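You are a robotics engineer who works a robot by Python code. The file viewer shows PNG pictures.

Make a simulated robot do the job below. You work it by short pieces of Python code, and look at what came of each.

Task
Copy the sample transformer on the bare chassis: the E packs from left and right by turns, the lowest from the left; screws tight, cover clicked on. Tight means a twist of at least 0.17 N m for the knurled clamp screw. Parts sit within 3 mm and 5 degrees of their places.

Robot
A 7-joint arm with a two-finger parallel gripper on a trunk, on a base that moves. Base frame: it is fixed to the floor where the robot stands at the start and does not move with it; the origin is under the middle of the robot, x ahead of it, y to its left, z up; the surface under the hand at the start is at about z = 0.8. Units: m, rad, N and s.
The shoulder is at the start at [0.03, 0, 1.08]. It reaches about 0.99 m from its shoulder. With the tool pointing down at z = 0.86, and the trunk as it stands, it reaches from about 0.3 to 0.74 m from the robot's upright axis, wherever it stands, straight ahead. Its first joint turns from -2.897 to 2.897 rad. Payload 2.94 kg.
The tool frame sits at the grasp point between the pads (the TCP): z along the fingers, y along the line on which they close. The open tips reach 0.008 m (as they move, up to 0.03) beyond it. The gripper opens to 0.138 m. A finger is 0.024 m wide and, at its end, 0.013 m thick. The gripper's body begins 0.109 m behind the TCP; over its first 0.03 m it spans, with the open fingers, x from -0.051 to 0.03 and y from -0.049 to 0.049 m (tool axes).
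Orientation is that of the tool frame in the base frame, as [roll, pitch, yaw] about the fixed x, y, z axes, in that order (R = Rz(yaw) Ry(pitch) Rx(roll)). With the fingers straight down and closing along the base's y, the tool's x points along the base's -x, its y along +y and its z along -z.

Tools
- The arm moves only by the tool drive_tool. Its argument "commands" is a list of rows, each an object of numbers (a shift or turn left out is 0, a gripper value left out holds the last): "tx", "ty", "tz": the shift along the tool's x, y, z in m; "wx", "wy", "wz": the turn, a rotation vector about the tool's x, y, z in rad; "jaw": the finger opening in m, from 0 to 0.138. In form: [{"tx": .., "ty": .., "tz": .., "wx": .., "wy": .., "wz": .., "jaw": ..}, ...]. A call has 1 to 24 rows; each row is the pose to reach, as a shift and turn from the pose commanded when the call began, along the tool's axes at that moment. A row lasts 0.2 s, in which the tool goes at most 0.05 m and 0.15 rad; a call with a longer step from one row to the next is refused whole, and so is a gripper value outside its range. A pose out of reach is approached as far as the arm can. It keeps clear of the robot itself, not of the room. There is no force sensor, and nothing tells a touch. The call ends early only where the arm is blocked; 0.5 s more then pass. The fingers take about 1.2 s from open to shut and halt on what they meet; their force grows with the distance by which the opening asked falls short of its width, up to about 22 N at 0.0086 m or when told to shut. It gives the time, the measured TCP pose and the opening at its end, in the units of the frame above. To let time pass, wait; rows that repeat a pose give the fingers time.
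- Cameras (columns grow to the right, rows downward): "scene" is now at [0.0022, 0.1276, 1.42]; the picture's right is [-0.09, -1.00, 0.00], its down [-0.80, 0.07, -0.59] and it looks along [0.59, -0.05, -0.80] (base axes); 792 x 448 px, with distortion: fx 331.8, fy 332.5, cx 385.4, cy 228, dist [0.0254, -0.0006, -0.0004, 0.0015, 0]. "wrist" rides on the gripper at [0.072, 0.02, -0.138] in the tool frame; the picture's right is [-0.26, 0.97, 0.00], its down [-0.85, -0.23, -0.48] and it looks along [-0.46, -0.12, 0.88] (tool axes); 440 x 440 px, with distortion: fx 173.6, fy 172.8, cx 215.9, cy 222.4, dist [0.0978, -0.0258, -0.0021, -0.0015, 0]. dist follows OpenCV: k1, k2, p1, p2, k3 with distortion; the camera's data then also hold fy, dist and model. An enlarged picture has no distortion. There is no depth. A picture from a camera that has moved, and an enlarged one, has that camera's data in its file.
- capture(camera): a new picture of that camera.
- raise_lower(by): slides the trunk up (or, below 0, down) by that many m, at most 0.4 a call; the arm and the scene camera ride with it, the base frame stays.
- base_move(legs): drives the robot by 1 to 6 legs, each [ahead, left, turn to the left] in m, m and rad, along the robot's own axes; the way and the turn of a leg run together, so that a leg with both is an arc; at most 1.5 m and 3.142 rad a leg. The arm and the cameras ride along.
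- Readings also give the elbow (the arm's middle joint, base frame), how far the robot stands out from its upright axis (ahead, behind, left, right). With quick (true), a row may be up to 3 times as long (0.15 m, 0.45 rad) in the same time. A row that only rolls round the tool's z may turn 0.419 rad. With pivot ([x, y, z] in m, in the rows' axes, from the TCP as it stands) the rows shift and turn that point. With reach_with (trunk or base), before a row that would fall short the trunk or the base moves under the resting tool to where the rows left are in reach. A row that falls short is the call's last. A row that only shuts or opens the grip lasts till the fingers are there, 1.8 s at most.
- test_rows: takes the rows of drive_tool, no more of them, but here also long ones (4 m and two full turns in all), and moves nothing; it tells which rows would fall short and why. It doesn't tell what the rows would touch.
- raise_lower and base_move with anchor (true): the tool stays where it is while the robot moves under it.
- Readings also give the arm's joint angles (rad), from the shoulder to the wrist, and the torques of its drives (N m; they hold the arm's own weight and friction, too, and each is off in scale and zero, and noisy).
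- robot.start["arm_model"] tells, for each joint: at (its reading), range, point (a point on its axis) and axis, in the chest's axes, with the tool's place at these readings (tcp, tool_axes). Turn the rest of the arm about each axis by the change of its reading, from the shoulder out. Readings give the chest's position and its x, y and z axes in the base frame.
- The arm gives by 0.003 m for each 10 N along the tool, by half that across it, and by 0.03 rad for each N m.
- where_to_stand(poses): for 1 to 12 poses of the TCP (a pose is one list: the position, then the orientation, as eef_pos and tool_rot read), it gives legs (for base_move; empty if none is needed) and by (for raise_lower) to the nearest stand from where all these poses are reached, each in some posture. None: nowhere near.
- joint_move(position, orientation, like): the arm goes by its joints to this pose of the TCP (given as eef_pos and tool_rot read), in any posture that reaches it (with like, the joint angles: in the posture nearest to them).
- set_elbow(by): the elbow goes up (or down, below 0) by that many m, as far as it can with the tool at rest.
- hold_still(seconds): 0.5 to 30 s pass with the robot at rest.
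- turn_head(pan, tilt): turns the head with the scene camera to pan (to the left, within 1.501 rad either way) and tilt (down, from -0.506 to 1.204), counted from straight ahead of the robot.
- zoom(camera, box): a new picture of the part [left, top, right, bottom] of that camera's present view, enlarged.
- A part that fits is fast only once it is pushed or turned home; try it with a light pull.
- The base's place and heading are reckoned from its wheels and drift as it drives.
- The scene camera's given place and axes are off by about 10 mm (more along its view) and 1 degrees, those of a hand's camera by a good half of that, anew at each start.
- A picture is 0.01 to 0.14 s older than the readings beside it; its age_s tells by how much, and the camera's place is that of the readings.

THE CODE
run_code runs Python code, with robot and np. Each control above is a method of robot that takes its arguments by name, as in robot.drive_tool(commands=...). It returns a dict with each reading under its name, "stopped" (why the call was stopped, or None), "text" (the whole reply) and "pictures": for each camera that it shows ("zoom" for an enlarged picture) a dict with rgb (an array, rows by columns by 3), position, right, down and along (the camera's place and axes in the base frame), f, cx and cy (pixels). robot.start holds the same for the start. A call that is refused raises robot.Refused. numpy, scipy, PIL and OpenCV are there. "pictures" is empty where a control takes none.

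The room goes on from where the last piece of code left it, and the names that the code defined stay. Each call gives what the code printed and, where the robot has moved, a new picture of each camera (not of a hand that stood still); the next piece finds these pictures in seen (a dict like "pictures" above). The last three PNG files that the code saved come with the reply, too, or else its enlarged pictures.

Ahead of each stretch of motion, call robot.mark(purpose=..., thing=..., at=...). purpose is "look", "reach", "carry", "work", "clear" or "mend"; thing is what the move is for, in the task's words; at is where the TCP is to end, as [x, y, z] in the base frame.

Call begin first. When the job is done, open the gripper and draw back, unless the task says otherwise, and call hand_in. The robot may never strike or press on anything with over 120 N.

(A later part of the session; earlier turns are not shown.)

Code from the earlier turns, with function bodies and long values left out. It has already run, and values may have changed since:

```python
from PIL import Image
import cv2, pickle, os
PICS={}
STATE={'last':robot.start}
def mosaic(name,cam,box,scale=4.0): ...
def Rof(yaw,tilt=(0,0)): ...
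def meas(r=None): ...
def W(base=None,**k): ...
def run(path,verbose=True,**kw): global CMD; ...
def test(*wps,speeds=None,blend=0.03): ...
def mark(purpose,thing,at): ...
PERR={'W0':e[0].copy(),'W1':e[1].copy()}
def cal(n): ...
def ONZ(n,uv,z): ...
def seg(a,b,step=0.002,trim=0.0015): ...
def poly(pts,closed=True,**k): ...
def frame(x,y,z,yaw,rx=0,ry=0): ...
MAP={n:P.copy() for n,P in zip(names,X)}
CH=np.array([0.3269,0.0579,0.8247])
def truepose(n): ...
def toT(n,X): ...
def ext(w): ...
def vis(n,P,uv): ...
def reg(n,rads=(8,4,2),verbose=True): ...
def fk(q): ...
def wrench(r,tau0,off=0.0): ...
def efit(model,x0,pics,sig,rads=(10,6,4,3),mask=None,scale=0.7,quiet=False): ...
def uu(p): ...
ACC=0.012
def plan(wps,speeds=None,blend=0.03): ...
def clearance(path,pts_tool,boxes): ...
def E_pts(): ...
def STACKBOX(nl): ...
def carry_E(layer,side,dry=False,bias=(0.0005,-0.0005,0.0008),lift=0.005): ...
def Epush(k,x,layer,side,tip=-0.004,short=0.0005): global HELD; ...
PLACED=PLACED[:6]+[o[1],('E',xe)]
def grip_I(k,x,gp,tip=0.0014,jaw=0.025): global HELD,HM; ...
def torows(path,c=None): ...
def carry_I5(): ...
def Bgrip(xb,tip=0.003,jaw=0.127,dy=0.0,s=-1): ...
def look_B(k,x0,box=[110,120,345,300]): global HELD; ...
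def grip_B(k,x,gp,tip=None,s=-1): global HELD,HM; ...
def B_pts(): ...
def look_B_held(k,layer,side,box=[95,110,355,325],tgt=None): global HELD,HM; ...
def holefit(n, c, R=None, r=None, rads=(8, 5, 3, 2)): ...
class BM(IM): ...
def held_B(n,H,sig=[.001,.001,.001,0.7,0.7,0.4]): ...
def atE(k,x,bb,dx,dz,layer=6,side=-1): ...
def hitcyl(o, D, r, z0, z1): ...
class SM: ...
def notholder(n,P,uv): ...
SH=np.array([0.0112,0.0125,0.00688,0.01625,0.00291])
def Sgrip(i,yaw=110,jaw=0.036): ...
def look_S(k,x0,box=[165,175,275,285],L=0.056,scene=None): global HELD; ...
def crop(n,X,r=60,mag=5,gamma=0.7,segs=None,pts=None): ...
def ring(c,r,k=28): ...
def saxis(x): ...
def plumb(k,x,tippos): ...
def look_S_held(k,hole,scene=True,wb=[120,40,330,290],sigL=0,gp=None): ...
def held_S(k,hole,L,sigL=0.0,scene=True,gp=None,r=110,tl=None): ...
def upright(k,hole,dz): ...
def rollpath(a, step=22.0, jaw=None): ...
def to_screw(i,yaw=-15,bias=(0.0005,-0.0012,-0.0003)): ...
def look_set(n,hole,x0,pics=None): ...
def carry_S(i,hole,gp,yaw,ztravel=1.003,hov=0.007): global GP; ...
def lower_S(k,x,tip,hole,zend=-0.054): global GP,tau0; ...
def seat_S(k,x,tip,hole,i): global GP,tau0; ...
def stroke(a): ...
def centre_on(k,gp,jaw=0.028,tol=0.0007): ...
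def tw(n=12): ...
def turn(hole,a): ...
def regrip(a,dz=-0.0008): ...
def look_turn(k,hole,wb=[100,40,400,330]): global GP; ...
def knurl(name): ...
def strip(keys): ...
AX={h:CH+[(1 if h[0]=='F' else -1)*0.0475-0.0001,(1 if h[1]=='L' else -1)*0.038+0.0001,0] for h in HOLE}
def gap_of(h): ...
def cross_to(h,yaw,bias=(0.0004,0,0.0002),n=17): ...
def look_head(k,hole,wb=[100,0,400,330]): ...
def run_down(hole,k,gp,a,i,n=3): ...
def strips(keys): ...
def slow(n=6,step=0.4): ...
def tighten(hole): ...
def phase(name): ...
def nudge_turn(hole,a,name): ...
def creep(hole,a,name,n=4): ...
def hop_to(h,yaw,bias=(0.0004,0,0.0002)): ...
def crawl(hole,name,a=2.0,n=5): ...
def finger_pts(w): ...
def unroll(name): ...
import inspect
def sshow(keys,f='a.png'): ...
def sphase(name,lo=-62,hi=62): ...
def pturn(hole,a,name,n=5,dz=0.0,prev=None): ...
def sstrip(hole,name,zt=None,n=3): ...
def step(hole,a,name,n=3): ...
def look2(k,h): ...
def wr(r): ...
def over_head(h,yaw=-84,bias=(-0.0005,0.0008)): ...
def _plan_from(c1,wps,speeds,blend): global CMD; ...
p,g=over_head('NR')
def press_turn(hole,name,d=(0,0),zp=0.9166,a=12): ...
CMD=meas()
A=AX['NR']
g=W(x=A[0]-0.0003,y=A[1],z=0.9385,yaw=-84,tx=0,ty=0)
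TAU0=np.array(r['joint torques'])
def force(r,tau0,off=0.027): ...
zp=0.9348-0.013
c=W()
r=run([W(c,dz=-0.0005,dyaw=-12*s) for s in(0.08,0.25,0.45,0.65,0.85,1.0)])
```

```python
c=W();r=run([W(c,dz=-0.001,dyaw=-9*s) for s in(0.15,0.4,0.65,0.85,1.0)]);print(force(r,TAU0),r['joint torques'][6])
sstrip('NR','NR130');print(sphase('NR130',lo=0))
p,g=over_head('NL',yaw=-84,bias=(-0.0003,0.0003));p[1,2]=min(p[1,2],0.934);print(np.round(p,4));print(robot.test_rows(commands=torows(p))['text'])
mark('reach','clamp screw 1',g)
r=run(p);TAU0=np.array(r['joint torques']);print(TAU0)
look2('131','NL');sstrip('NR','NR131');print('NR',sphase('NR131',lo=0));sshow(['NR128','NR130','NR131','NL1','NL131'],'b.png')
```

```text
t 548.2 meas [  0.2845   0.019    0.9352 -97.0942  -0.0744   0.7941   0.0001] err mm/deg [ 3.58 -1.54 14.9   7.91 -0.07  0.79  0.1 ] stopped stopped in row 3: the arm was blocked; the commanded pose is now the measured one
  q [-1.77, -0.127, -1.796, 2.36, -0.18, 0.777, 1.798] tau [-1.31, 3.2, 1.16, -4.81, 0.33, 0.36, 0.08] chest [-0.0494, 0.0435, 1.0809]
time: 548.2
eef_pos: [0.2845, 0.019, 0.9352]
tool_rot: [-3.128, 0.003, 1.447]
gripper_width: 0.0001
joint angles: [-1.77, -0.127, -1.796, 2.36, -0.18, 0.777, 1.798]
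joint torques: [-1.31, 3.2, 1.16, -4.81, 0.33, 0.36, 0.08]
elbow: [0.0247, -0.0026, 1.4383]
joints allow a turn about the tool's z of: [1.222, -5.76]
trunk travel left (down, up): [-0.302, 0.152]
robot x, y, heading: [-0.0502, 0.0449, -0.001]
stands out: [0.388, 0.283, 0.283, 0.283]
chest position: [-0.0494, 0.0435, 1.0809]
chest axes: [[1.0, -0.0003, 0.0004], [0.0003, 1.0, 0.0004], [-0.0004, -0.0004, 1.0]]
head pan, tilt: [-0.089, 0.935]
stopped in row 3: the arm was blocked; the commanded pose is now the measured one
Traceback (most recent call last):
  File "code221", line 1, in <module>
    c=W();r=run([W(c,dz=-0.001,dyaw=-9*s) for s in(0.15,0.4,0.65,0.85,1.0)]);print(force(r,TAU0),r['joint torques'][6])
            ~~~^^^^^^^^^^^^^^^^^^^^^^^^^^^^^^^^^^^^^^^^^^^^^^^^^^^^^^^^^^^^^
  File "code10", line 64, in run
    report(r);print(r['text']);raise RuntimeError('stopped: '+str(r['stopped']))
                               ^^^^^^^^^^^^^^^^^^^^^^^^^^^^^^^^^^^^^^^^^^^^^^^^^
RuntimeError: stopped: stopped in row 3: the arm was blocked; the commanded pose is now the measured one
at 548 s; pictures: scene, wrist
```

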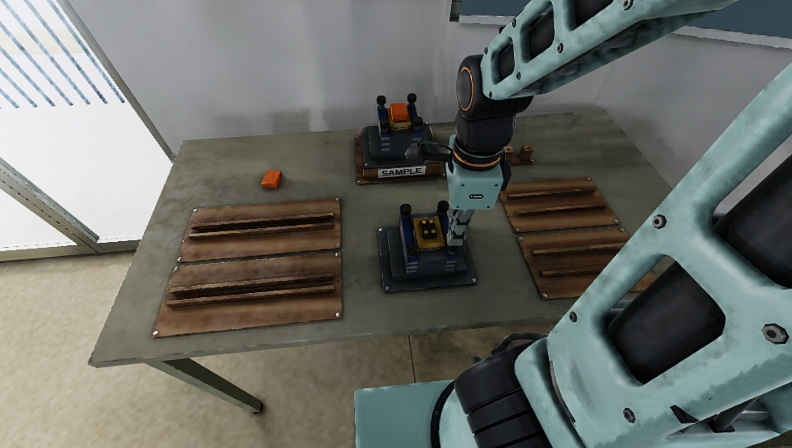

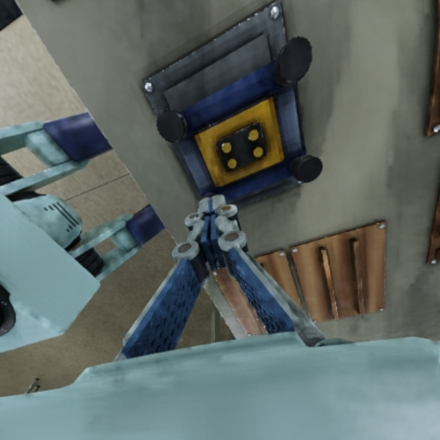

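```python
CMD=meas();CMD[6]=0.0;CMD[:3]+=[-0.0016,0.0005,-0.001];print(CMD)
sstrip('NR','NR130');print([round(sphase(k,lo=0),2) for k in('NR128','NR129','NR130')])
mosaic('S130c','scene',[245,155,300,200],6);PERR['S130c']=PERR['S115'].copy()
mosaic('S130s','scene',[365,85,440,150],6);PERR['S130s']=PERR['S115'].copy()
a=Image.fromarray(PICS['S130c']['rgb']);print(a.size);a.resize((a.size[0]*2,a.size[1]*2),Image.LANCZOS).save('a.png')
a=Image.fromarray(PICS['S130s']['rgb']);print(a.size);a.resize((a.size[0]*2,a.size[1]*2),Image.LANCZOS).save('b.png')
print([k for k in PICS if not k.startswith('k_')])
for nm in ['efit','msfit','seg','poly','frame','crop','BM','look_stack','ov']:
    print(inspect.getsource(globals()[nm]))
```

```text
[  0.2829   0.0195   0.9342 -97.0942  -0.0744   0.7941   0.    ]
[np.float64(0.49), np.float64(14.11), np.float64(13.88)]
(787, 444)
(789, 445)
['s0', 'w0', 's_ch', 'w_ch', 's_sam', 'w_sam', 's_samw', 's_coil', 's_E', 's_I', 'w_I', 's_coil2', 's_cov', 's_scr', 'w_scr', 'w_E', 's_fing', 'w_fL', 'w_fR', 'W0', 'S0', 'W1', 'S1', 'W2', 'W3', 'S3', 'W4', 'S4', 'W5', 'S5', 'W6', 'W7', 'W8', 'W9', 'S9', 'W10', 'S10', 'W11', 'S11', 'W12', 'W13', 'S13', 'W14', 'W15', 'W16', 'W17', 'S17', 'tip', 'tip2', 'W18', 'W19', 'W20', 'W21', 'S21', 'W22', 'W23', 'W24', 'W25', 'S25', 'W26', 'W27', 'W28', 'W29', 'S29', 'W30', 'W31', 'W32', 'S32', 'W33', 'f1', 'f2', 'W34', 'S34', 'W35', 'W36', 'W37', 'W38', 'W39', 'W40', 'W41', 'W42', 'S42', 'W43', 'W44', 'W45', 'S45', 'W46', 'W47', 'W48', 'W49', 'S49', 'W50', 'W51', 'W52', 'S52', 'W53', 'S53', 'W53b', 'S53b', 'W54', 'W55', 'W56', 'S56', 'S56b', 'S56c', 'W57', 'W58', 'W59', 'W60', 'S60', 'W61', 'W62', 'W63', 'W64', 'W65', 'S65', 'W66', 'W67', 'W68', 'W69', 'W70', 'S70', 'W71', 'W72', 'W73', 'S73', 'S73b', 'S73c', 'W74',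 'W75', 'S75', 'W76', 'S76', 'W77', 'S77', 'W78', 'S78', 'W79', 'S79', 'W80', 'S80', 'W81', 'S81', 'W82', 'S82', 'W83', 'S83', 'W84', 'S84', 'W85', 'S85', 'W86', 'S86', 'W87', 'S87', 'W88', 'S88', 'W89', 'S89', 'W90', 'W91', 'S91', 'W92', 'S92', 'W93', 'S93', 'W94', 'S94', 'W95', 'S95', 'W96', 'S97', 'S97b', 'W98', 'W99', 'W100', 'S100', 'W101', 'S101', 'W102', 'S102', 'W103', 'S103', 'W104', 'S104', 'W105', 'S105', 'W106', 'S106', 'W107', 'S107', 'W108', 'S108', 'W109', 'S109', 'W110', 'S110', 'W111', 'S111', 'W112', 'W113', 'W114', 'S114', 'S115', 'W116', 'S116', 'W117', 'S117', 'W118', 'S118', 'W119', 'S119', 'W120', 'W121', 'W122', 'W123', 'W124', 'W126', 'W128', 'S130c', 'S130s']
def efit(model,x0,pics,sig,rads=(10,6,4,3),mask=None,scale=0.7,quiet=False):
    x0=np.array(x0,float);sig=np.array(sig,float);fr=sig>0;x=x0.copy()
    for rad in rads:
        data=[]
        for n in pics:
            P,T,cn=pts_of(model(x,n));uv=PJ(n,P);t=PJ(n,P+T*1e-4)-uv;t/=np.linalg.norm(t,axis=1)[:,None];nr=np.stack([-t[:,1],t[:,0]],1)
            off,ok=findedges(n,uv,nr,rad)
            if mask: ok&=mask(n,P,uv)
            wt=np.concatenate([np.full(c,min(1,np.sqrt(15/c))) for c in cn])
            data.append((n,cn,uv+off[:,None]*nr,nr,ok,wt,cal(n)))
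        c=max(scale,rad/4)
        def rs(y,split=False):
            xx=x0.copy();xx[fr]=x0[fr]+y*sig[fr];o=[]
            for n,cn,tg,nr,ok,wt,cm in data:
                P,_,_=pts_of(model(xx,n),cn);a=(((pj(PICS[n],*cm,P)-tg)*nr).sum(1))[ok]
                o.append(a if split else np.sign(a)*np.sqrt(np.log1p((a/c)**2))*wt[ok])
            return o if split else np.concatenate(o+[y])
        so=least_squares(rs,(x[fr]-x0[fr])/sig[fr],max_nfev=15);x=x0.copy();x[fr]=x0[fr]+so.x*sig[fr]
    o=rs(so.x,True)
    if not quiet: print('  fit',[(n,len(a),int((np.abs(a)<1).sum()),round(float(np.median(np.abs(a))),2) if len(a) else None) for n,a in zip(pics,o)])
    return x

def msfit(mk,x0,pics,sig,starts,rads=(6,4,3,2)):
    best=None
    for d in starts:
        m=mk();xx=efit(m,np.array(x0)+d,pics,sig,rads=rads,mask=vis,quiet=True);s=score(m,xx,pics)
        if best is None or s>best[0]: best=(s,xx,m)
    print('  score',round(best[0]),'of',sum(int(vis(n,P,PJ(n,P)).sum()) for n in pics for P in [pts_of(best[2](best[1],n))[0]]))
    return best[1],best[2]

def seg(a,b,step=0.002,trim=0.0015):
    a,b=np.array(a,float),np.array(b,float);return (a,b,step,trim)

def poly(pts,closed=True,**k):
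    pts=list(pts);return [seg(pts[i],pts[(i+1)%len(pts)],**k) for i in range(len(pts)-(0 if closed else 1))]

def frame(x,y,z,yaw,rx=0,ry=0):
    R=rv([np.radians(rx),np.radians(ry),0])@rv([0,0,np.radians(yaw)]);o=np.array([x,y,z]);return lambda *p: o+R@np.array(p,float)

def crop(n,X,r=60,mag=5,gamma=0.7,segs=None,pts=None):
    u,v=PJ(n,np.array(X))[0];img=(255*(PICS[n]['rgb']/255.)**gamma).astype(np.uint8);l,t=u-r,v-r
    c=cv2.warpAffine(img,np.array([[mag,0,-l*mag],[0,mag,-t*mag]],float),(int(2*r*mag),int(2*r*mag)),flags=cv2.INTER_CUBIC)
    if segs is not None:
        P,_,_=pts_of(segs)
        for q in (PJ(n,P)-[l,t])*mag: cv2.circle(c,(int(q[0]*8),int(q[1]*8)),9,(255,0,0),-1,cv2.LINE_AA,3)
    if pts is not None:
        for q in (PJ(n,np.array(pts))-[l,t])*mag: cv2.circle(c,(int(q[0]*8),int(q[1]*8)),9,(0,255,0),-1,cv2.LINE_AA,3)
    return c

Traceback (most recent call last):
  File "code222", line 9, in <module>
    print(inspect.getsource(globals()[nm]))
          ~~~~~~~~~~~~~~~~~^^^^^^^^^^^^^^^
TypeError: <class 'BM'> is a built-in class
at 548 s; pictures: a.png, b.png
```

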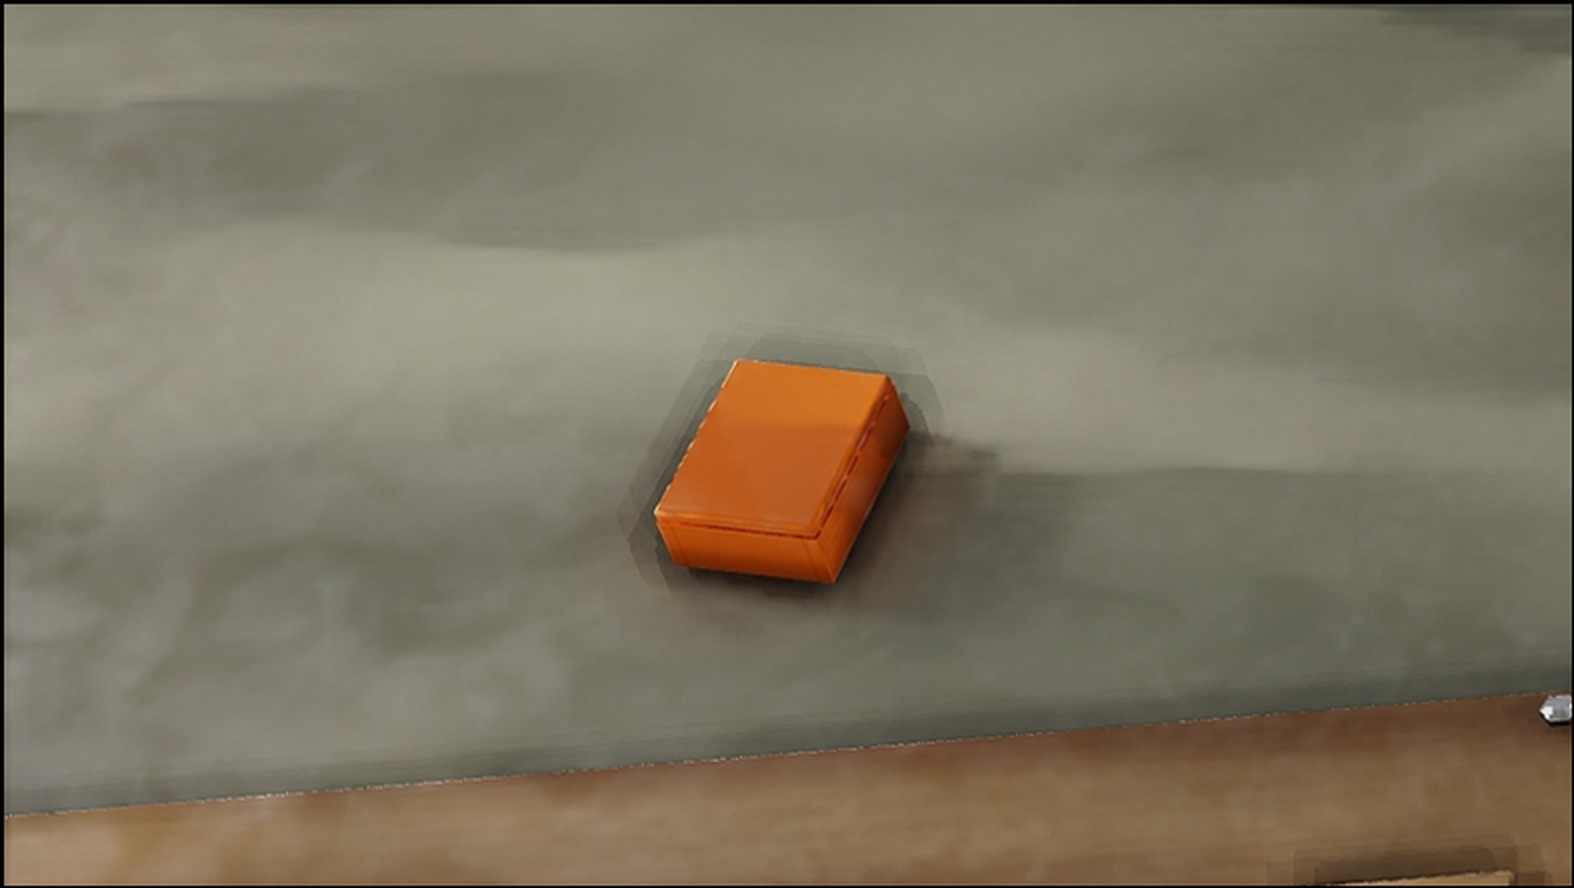

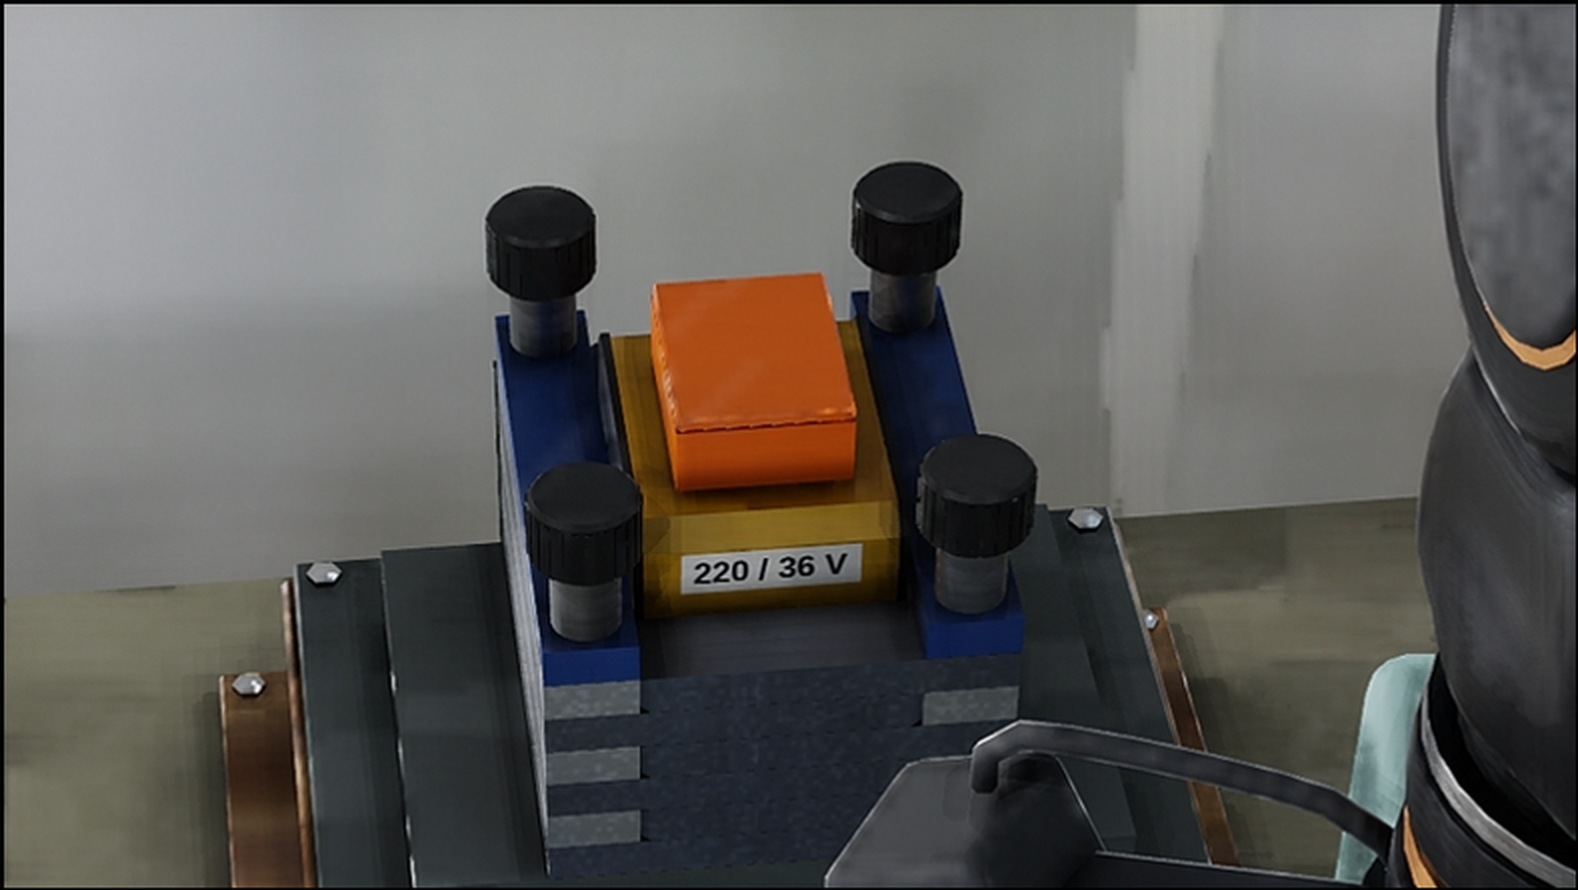

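```python
class BX:
    # x=[cx,cy,ztop,yaw,L,W,H,rx,ry]; silhouette edges only (or all visible)
    def __init__(s,inner=False): s.c={};s.inner=inner
    def __call__(s,x,n):
        F=frame(x[0],x[1],x[2],x[3],x[7],x[8]);a,b,h=x[4]/2,x[5]/2,x[6]
        if n not in s.c:
            C,_=cal(n);o=F(0,0,0);Rm=np.stack([F(*e)-o for e in np.eye(3)],1);c=Rm.T@(C-o)
            v={'+x':c[0]>a,'-x':c[0]<-a,'+y':c[1]>b,'-y':c[1]<-b,'t':c[2]>0,'b':c[2]<-h}
            E=[]
            for sx in(1,-1):
                for sy in(1,-1): E.append(((sx,sy,0),(sx,sy,1),'+x' if sx>0 else '-x','+y' if sy>0 else '-y'))
            for z,fz in((0,'t'),(1,'b')):
                for sx in(1,-1): E.append(((sx,-1,z),(sx,1,z),'+x' if sx>0 else '-x',fz))
                for sy in(1,-1): E.append(((-1,sy,z),(1,sy,z),'+y' if sy>0 else '-y',fz))
            s.c[n]=[(p,q) for p,q,f1,f2 in E if v[f1]!=v[f2] or (s.inner and v[f1] and v[f2])]
        return [seg(F(p[0]*a,p[1]*b,-p[2]*h),F(q[0]*a,q[1]*b,-q[2]*h),0.0015,0.0015) for p,q in s.c[n]]
n='S130c'
for uv in [(738,360),(888,377),(820,535),(656,516)]: print(ONZ(n,np.array(uv)/2,0.816))
pts=np.array([ONZ(n,np.array(uv)/2,0.816) for uv in [(738,360),(888,377),(820,532),(656,513)]]).reshape(4,3)
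c0=pts.mean(0);d=pts[0]+pts[1]-pts[2]-pts[3];x0=np.array([c0[0],c0[1],0.816,np.degrees(np.arctan2(d[1],d[0])),0.046,0.035,0.0145,0,0]);print(x0)
m=BX();xc=efit(m,x0,[n],[.003,.003,0,3,.003,.003,.003,0,0]);print(xc)
ims=[crop(n,xc[:3],r=90,mag=4,segs=m(xc,n))]
for k in('s_cov','S73c','W1'):
    m2=BX();x2=efit(m2,xc,[k],[.004,.004,0,2,0,0,0,0,0],rads=(14,8,4,3));print(k,x2);ims.append(crop(k,xc[:3],r=90,mag=4,segs=m2(x2,k)))
Image.fromarray(np.vstack([np.hstack(ims[:2]),np.hstack(ims[2:])])).save('a.png')
```

```text
[0.6178 0.4196 0.816 ]
[0.6088 0.3866 0.816 ]
[0.5625 0.3964 0.816 ]
[0.5719 0.4313 0.816 ]
[  0.5907   0.4085   0.816  -13.5595   0.046    0.035    0.0145   0.       0.    ]
  fit [('S130c', 122, 118, 0.17)]
[  0.5911   0.4092   0.816  -14.7075   0.047    0.0352   0.0155   0.       0.    ]
  fit [('s_cov', 122, 120, 0.28)]
s_cov [  0.5902   0.41     0.816  -14.6128   0.047    0.0352   0.0155   0.       0.    ]
  fit [('S73c', 122, 118, 0.17)]
S73c [  0.5911   0.4094   0.816  -14.8605   0.047    0.0352   0.0155   0.       0.    ]
  fit [('W1', 122, 89, 0.52)]
W1 [  0.5908   0.4097   0.816  -14.5058   0.047    0.0352   0.0155   0.       0.    ]
at 548 s; pictures: a.png
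```

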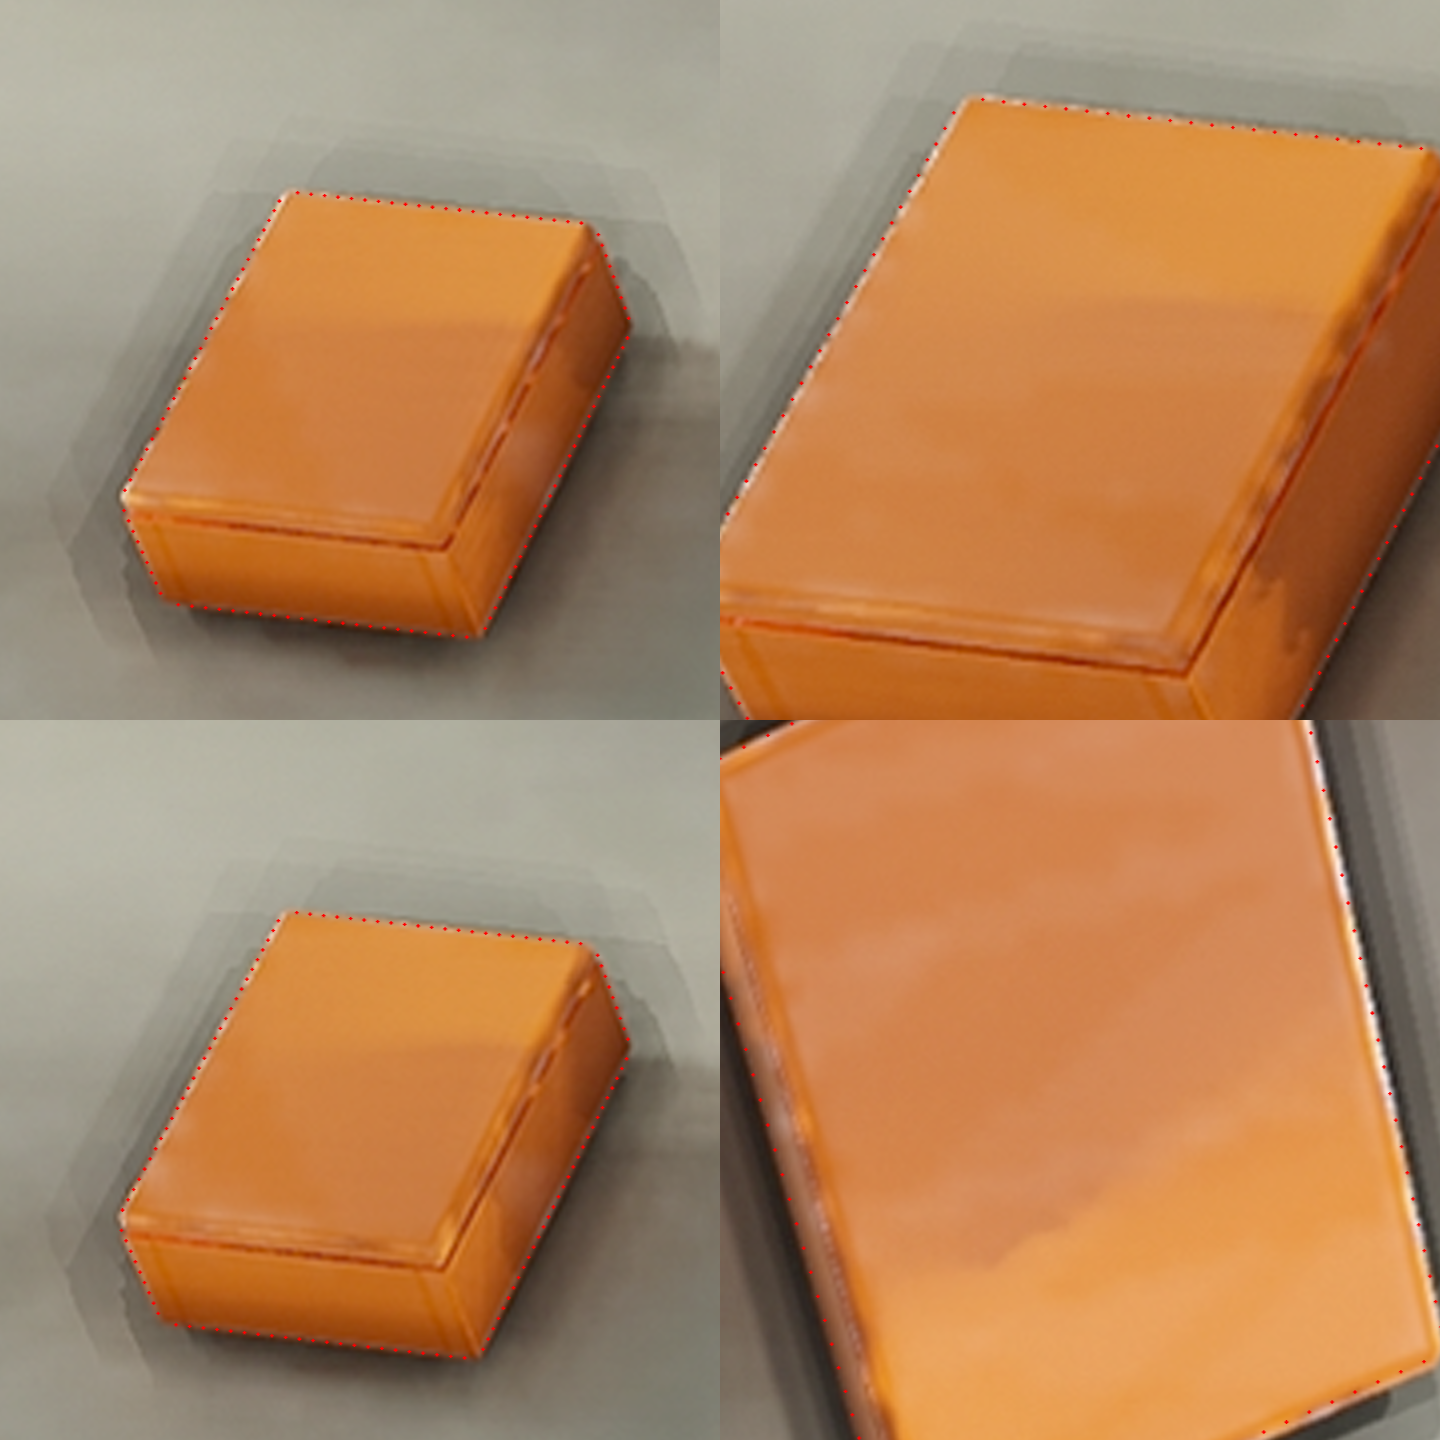

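```python
print(PLACED.keys() if isinstance(PLACED,dict) else len(PLACED));print({k:np.round(v,4) for k,v in MAP.items()})
pics=['W118','W126','W128','W116','S119','S118']
m=BX();x0=np.array([CH[0],CH[1],0.899,0,0.042,0.028,0.006,0,0])
xb=efit(m,x0,pics,[.002,.002,.002,1,.003,.003,.002,0,0],rads=(12,8,5,3),mask=vis);print(np.round(xb*[1e3,1e3,1e3,1,1e3,1e3,1e3,1,1],2))
ims=[cv2.resize(crop(q,xb[:3],r=170 if q[0]=='W' else 95,mag=2,segs=m(xb,q)),(520,520),interpolation=cv2.INTER_AREA if q[0]=='W' else cv2.INTER_CUBIC) for q in pics]
Image.fromarray(np.vstack([np.hstack(ims[:3]),np.hstack(ims[3:])])).save('a.png')
```

```text
14
{'cFL': array([0.401 , 0.1459, 0.8087]), 'cFR': array([ 0.401 , -0.0304,  0.8086]), 'cNL': array([0.2552, 0.1461, 0.8084]), 'cNR': array([ 0.2551, -0.0304,  0.8086]), 'hFL': array([0.3744, 0.0959, 0.824 ]), 'hFR': array([0.374 , 0.0195, 0.8238]), 'hNL': array([0.2793, 0.0964, 0.824 ]), 'hNR': array([0.2793, 0.02  , 0.8243]), 'eFR': array([0.5063, 0.2447, 0.8065]), 'eFR2': array([0.3702, 0.2447, 0.8065]), 'eNR': array([0.3463, 0.2447, 0.8065]), 'sNL': array([0.56  , 0.1861, 0.8072]), 'sNR': array([ 0.5603, -0.0312,  0.8068]), 'sFL': array([0.7369, 0.1854, 0.8068]), 'tNL': array([0.5751, 0.1658, 0.8485]), 'tNR': array([ 0.5755, -0.011 ,  0.8476]), 'tFL': array([0.7217, 0.1654, 0.8476]), 'i1': array([ 0.5057, -0.1595,  0.8067]), 'i2': array([ 0.5058, -0.3855,  0.8067]), 'i3': array([ 0.3699, -0.1593,  0.8066]), 'i4': array([ 0.3698, -0.3856,  0.8067]), 'i5': array([ 0.346 , -0.1594,  0.8066]), 'i6': array([ 0.3459, -0.3855,  0.8067]), 'i7': array([ 0.2098, -0.3855,  0.8066]), 'k1': array([ 0.6096, -0.083 ,  0.8066]), 'k2': array([ 0.5861, -0.0823,  0.8066]), 'k3': array([ 0.5862, -0.2725,  0.8066]), 'E3f': array([0.4857, 0.3358, 0.8248]), 'E3w1': array([0.4576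, 0.3261, 0.8249]), 'E3w2': array([0.4763, 0.3259, 0.8249]), 'gNL': array([0.675 , 0.3191, 0.8965]), 'gNR': array([0.67  , 0.3059, 0.8965]), 'gFL': array([0.6975, 0.3107, 0.8965]), 'gFR': array([0.6927, 0.2974, 0.8965]), 'eNR2': array([0.2103, 0.2449, 0.8067]), 'eFL2': array([0.3705, 0.5807, 0.8066]), 'eNL': array([0.3466, 0.5808, 0.8067]), 'eNL2': array([0.2107, 0.5808, 0.8067]), 'i8': array([ 0.2099, -0.1592,  0.8067])}
  fit [('W118', 0, 0, None), ('W126', 0, 0, None), ('W128', 0, 0, None), ('W116', 0, 0, None), ('S119', 0, 0, None), ('S118', 0, 0, None)]
[328.22  57.64 899.     0.    42.    28.     6.     0.     0.  ]
at 548 s; pictures: a.png
```

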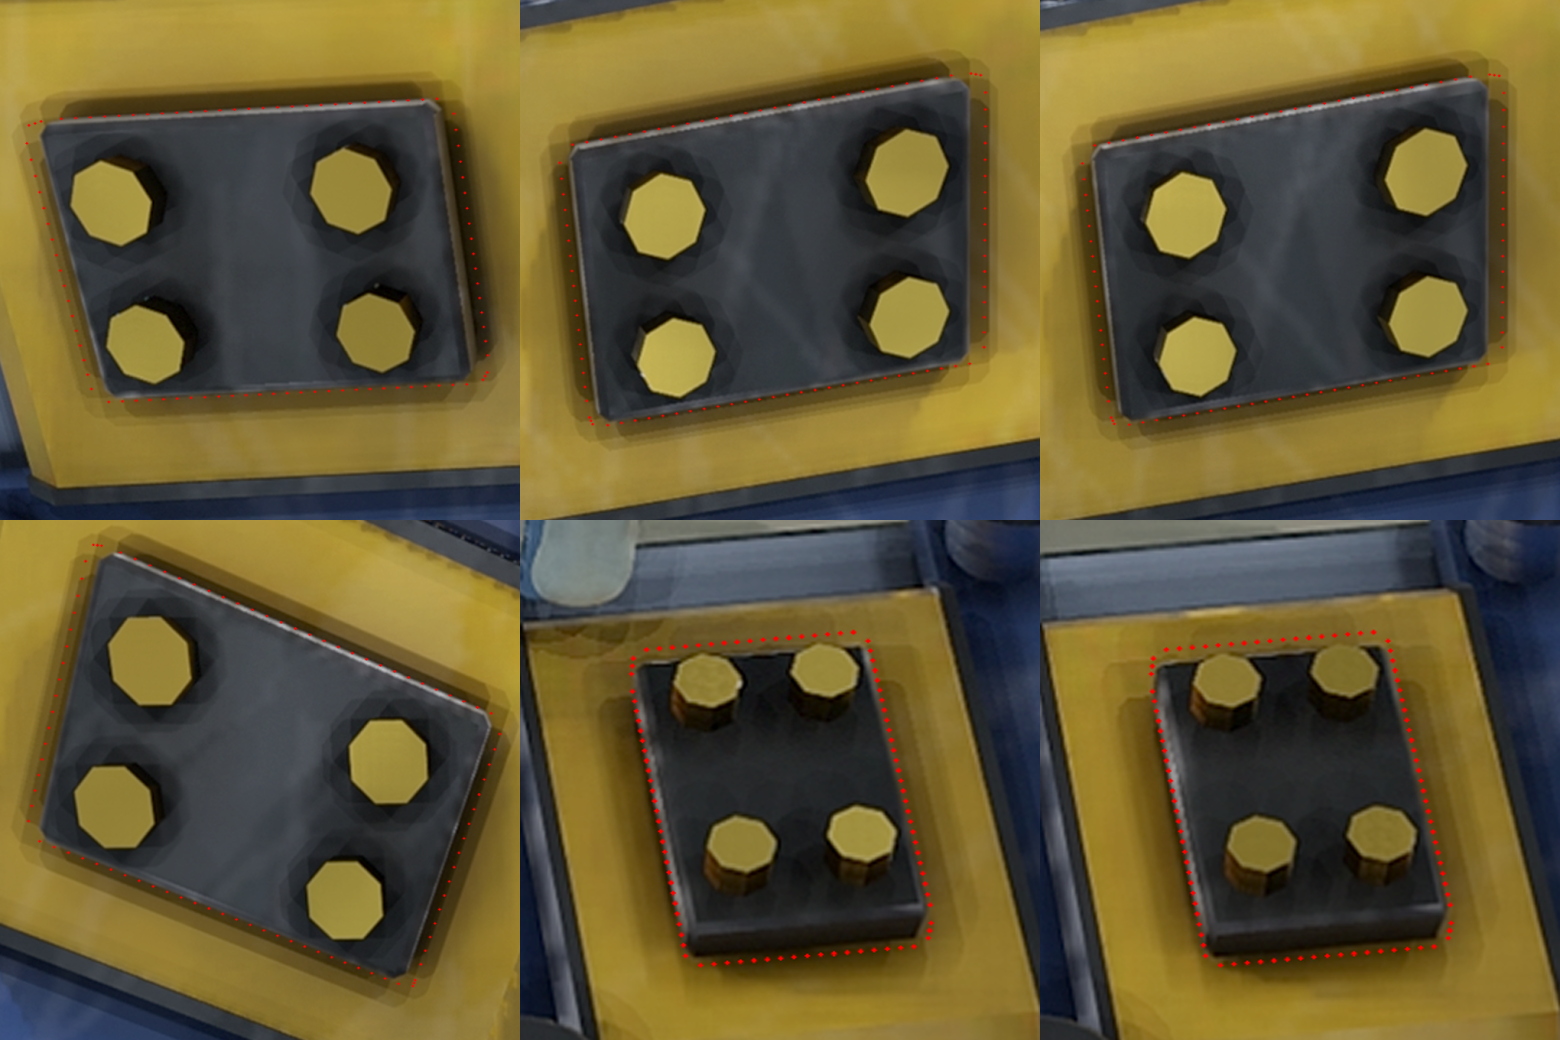

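```python
m=BX();x0=np.array([CH[0]-0.0004,CH[1],0.899,0,0.039,0.027,0.006,0,0])
xb=efit(m,x0,pics,[.002,.002,.002,1,.003,.003,.002,0,0],rads=(8,5,3));print(np.round(xb*[1e3,1e3,1e3,1,1e3,1e3,1e3,1,1],2))
def studs(x,n):
    F=frame(x[0],x[1],x[2],x[3]);out=[]
    for sx in(1,-1):
        for sy in(1,-1): out+=poly([F(sx*x[4]+x[6]*np.cos(a),sy*x[5]+x[6]*np.sin(a),0) for a in np.radians(np.arange(8)*45+x[7])],step=0.0005,trim=0.0004)
    return out
best=None
for ph in(0,22.5):
    xs=efit(studs,[xb[0],xb[1],0.9035,0,0.012,0.007,0.004,ph],pics,[.002,.002,.002,1,.002,.002,.001,0],rads=(10,6,4,3));print(ph,np.round(xs*[1e3,1e3,1e3,1,1e3,1e3,1e3,1],2))
    if ph==0: xs0=xs
    else: xs1=xs
ims=[cv2.resize(crop(q,xb[:3],r=170 if q[0]=='W' else 95,mag=2,segs=m(xb,q)+studs(xs0,q)),(520,520),interpolation=cv2.INTER_AREA if q[0]=='W' else cv2.INTER_CUBIC) for q in pics]
Image.fromarray(np.vstack([np.hstack(ims[:3]),np.hstack(ims[3:])])).save('a.png')
```

```text
fit [('W118', 87, 68, 0.21), ('W126', 87, 83, 0.2), ('W128', 87, 85, 0.1), ('W116', 86, 80, 0.24), ('S119', 88, 63, 0.31), ('S118', 88, 61, 0.32)]
[327.91  57.62 897.88  -0.02  39.72  28.04   4.71   0.     0.  ]
  fit [('W118', 160, 160, 0.2), ('W126', 160, 159, 0.2), ('W128', 160, 160, 0.1), ('W116', 160, 160, 0.15), ('S119', 160, 160, 0.26), ('S118', 160, 160, 0.26)]
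0 [328.09  57.63 903.71   0.02  12.     7.     4.08   0.  ]
  fit [('W118', 160, 91, 0.87), ('W126', 160, 90, 0.9), ('W128', 160, 81, 0.99), ('W116', 160, 92, 0.92), ('S119', 160, 160, 0.29), ('S118', 160, 157, 0.26)]
22.5 [328.1   57.67 903.81  -0.02  11.99   7.     4.09  22.5 ]
at 548 s; pictures: a.png
```

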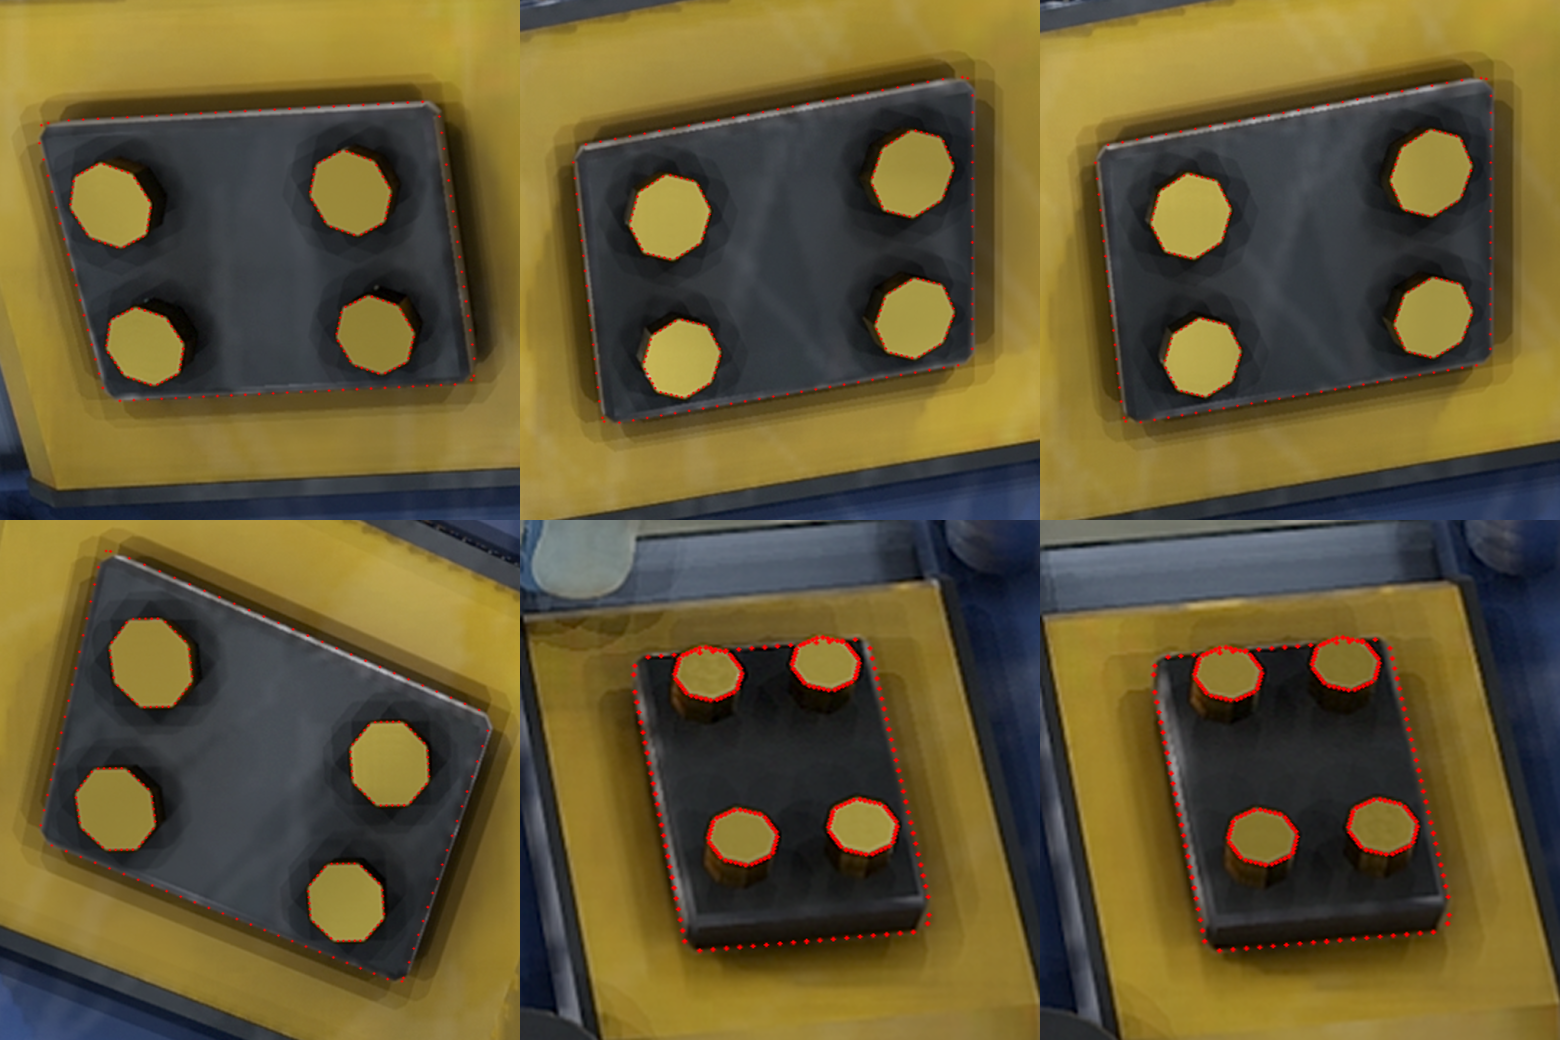

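```python
BLK=np.array([0.3281,0.05763,0.8987])
off=(MAP['tNL']+MAP['tNR'])/2-(MAP['cNL']+MAP['cNR'])/2;print(off)
ims=[]
for n in('S130s','S56c'):
    hs=[]
    for h in('NL','NR','FL','FR'):
        mm=SM();xx=efit(mm,np.array([*(np.r_[AX[h][:2],0.9097]+off),0,0,*SH,0.0]),[n],[.002,.002,0,0,0,0,0,0,0,0,0],rads=(8,5,3,2),quiet=True);hs.append(xx[:3])
    cs=np.mean(hs,0);print(n,'heads centre',cs,np.round((np.array(hs)-cs)*1e3,1).tolist())
    m=BX();xs=efit(m,[cs[0],cs[1],0.9085+off[2],0,*xc[4:7],0,0],[n],[0,.001,.004,1,0,0,0,0,0],rads=(8,5,3));print(' cover top (own frame)',xs[2]-off[2],xs[1]-cs[1],xs[3])
    ims.append(crop(n,xs[:3],r=110,mag=3.5,segs=m(xs,n)))
Image.fromarray(np.hstack(ims)).save('a.png')
print(ACC)
```

```text
[0.3202 0.0195 0.0395]
S130s heads centre [0.6495 0.0772 0.9492] [[-47.5, 38.1, 0.0], [-47.4, -38.0, 0.0], [47.4, 38.0, 0.0], [47.5, -38.1, 0.0]]
  fit [('S130s', 122, 114, 0.2)]
 cover top (own frame) 0.907457406133607 -2.3941982993450073e-05 0.18070399795944622
S56c heads centre [0.6495 0.0774 0.9492] [[-47.5, 38.0, 0.0], [-47.5, -38.0, 0.0], [47.5, 38.0, 0.0], [47.5, -38.1, 0.0]]
  fit [('S56c', 122, 115, 0.23)]
 cover top (own frame) 0.9074917755409454 6.893201901239654e-06 0.18217316253614327
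0.012
at 548 s; pictures: a.png
```

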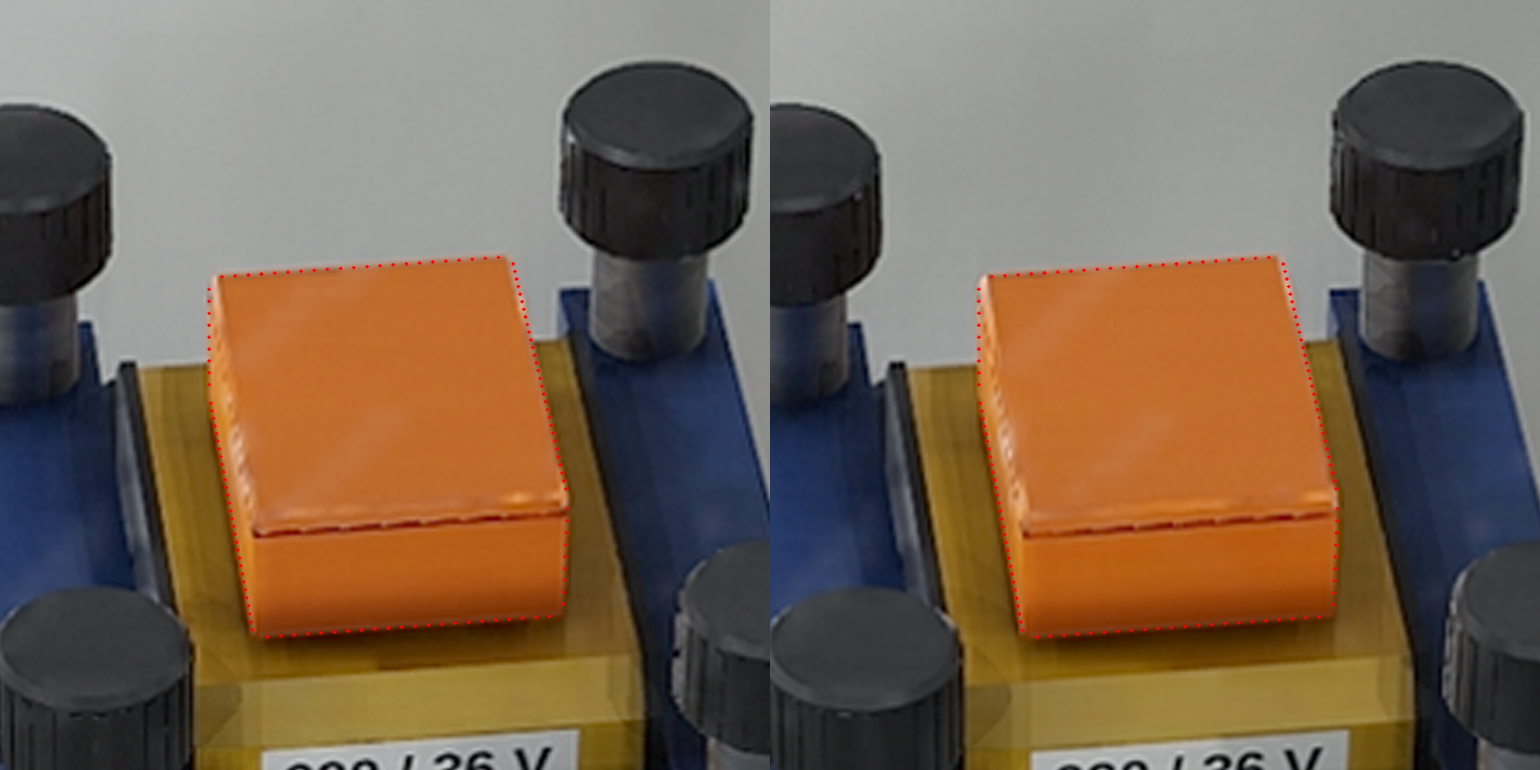

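```python
yw=xc[3]-90;u=np.array([-np.cos(np.radians(yw)),-np.sin(np.radians(yw))]);TH=10
tl=np.array([TH*u[1],-TH*u[0]]);Rg=Rof(yw,tl);print(u,tl,Rg[:,2])
cc=np.array([0.5909,0.4095,0.8115])
GC=W(p=cc-Rg[:,2]*(ext(0.047)-0.005),yaw=yw,tx=tl[0],ty=tl[1],jaw=0.062);print(GC)
hov=W(GC,dz=0.020);c=W()
wps=[W(c,z=0.972,tx=0,ty=0),W(GC,x=0.44,y=0.22,z=0.972,tx=tl[0]*0.6,ty=tl[1]*0.6,jaw=0.045),W(GC,dz=0.060),hov]
p=plan(wps,[0.02,0.047,0.047,0.018],[0.025,0.08,0.035]);p[:2,6]=0
print(np.round(p,4));print(robot.test_rows(commands=torows(p))['text'])
test(*wps,GC,speeds=[0.02,0.047,0.047,0.018,0.01])
```

```text
[0.2539 0.9672] [ 9.6723 -2.5388] [ 0.0441  0.168  -0.9848]
[   0.5898    0.4054    0.8357 -104.7075    9.6723   -2.5388    0.062 ]
[[   0.2829    0.0195    0.9408  -97.0942   -0.0613    0.6546    0.    ]
 [   0.2834    0.0201    0.959   -97.116    -0.009     0.2687    0.    ]
 [   0.2987    0.0396    0.972   -97.8583    0.5825   -0.1529    0.0045]
 [   0.3247    0.0729    0.972   -99.1207    1.5448   -0.4055    0.012 ]
 [   0.3537    0.1098    0.972  -100.523     2.6137   -0.6861    0.0203]
 [   0.3826    0.1467    0.972  -101.9253    3.6826   -0.9666    0.0286]
 [   0.4116    0.1836    0.9709 -103.2241    4.7285   -1.2412    0.0365]
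 [   0.4405    0.2201    0.9657 -104.1304    5.6837   -1.4919    0.043 ]
 [   0.4692    0.256     0.9562 -104.6165    6.5358   -1.7156    0.048 ]
 [   0.4974    0.291     0.9428 -104.7075    7.2854   -1.9123    0.0515]
 [   0.5255    0.3258    0.9285 -104.7075    8.0108   -2.1027    0.0547]
 [   0.5536    0.3605    0.9142 -104.7075    8.7361   -2.2931    0.0579]
 [   0.5781    0.3909    0.9004 -104.7075    9.3699   -2.4595    0.0607]
 [   0.5896    0.4051    0.8795 -104.7075    9.6674   -2.5376    0.062 ]
 [   0.5898    0.4054    0.8624 -104.7075    9.6723   -2.5388    0.062 ]
 [   0.5898    0.4054    0.8557 -104.7075    9.6723   -2.5388    0.062 ]]
every row is in reach
18 rows: every row is in reach
at 548 s; pictures: scene, wrist
```

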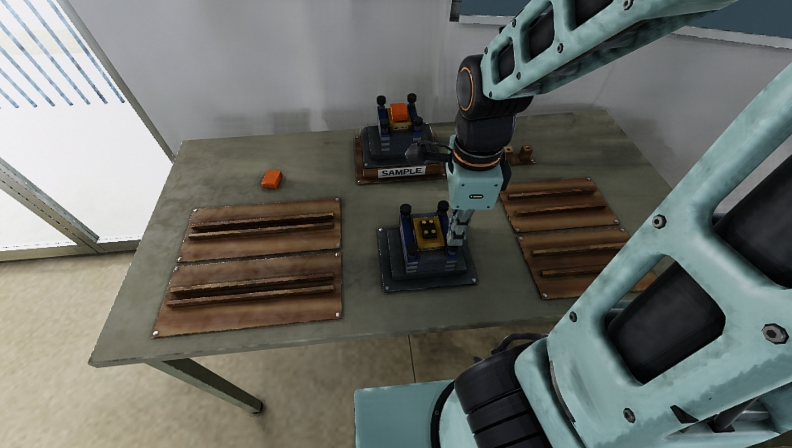

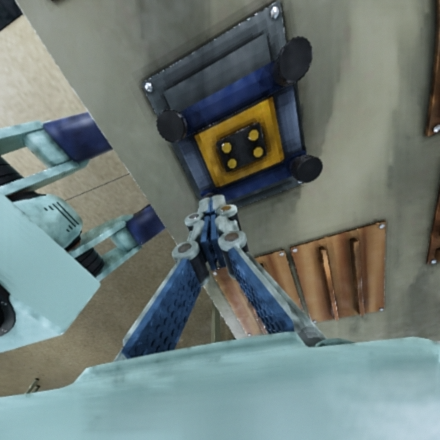

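```python
p[:,6]=np.clip((np.arange(len(p))-2)*0.0089,0,0.062)
mark('reach','cover',GC)
r=run(p);print(r['text'])
mosaic('W132','wrist',[100,40,400,330],6)
try: reg('W132')
except Exception as e: print(e);PERR['W132']=np.zeros(6)
print(np.round((truepose('W132')-CMD)*[1e3,1e3,1e3,1,1,1,1e3],2))
mosaic('S132c','scene',[245,155,300,200],6);PERR['S132c']=np.zeros(6)
m=BX();x2=efit(m,xc,['W132'],[.004,.004,0.0005,2,0,0,0,0,0],rads=(24,14,8,4,3),mask=vis);print(x2, 'top centre in tool',np.round(toT('W132',x2[:3])*1e3,2))
Image.fromarray(np.hstack([crop('W132',x2[:3],r=260,mag=1.5,segs=m(x2,'W132')),crop('S132c',xc[:3],r=130,mag=3)])).save('a.png')
```

```text
t 551.4 meas [   0.5222    0.3142    0.9319 -105.0806    7.9944   -2.4836    0.0616] err mm/deg [-67.62 -91.17  76.16  -0.37  -1.68   0.06  -0.4 ] stopped None
  q [-2.857, -1.286, -1.597, 1.386, -1.262, 1.454, 2.936] tau [-0.17, 21.35, 9.14, -2.51, 0.19, -0.29, 0.07] chest [-0.0504, 0.0441, 1.083]
time: 551.4
eef_pos: [0.5222, 0.3142, 0.9319]
tool_rot: [3.136, -0.146, 1.308]
gripper_width: 0.0616
joint angles: [-2.857, -1.286, -1.597, 1.386, -1.262, 1.454, 2.936]
joint torques: [-0.17, 21.35, 9.14, -2.51, 0.19, -0.29, 0.07]
elbow: [0.3235, -0.0209, 1.1837]
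out of reach, approached as far as the arm can: row 11 (row 11: joint 1 at its end (1 is at the shoulder); short by 0.012 m and 0.0 rad)
joints allow a turn about the tool's z of: [0.0, -5.934]
trunk travel left (down, up): [-0.302, 0.152]
robot x, y, heading: [-0.0504, 0.0449, -0.001]
stands out: [0.623, 0.283, 0.337, 0.283]
chest position: [-0.0504, 0.0441, 1.083]
chest axes: [[1.0, -0.0004, -0.0002], [0.0004, 1.0, 0.0], [0.0002, 0.0, 1.0]]
head pan, tilt: [-0.089, 0.935]
 reg W132 [-0.68 -0.4   0.44 -0.4   1.09  0.26] edges 11 / 11 bolts ['cFL', 'eFR', 'sFL'] [-1.   2.   0.7  0.2 -0.4 -0.5]
[-68.25 -90.11  77.72  -0.41  -1.7    0.16  -0.4 ]
  fit [('W132', 122, 121, 0.19)]
[  0.5907   0.4095   0.818  -14.6934   0.047    0.0352   0.0155   0.       0.    ] top centre in tool [ 91.1   41.69 130.18]
at 551 s; pictures: scene, wrist, a.png
```

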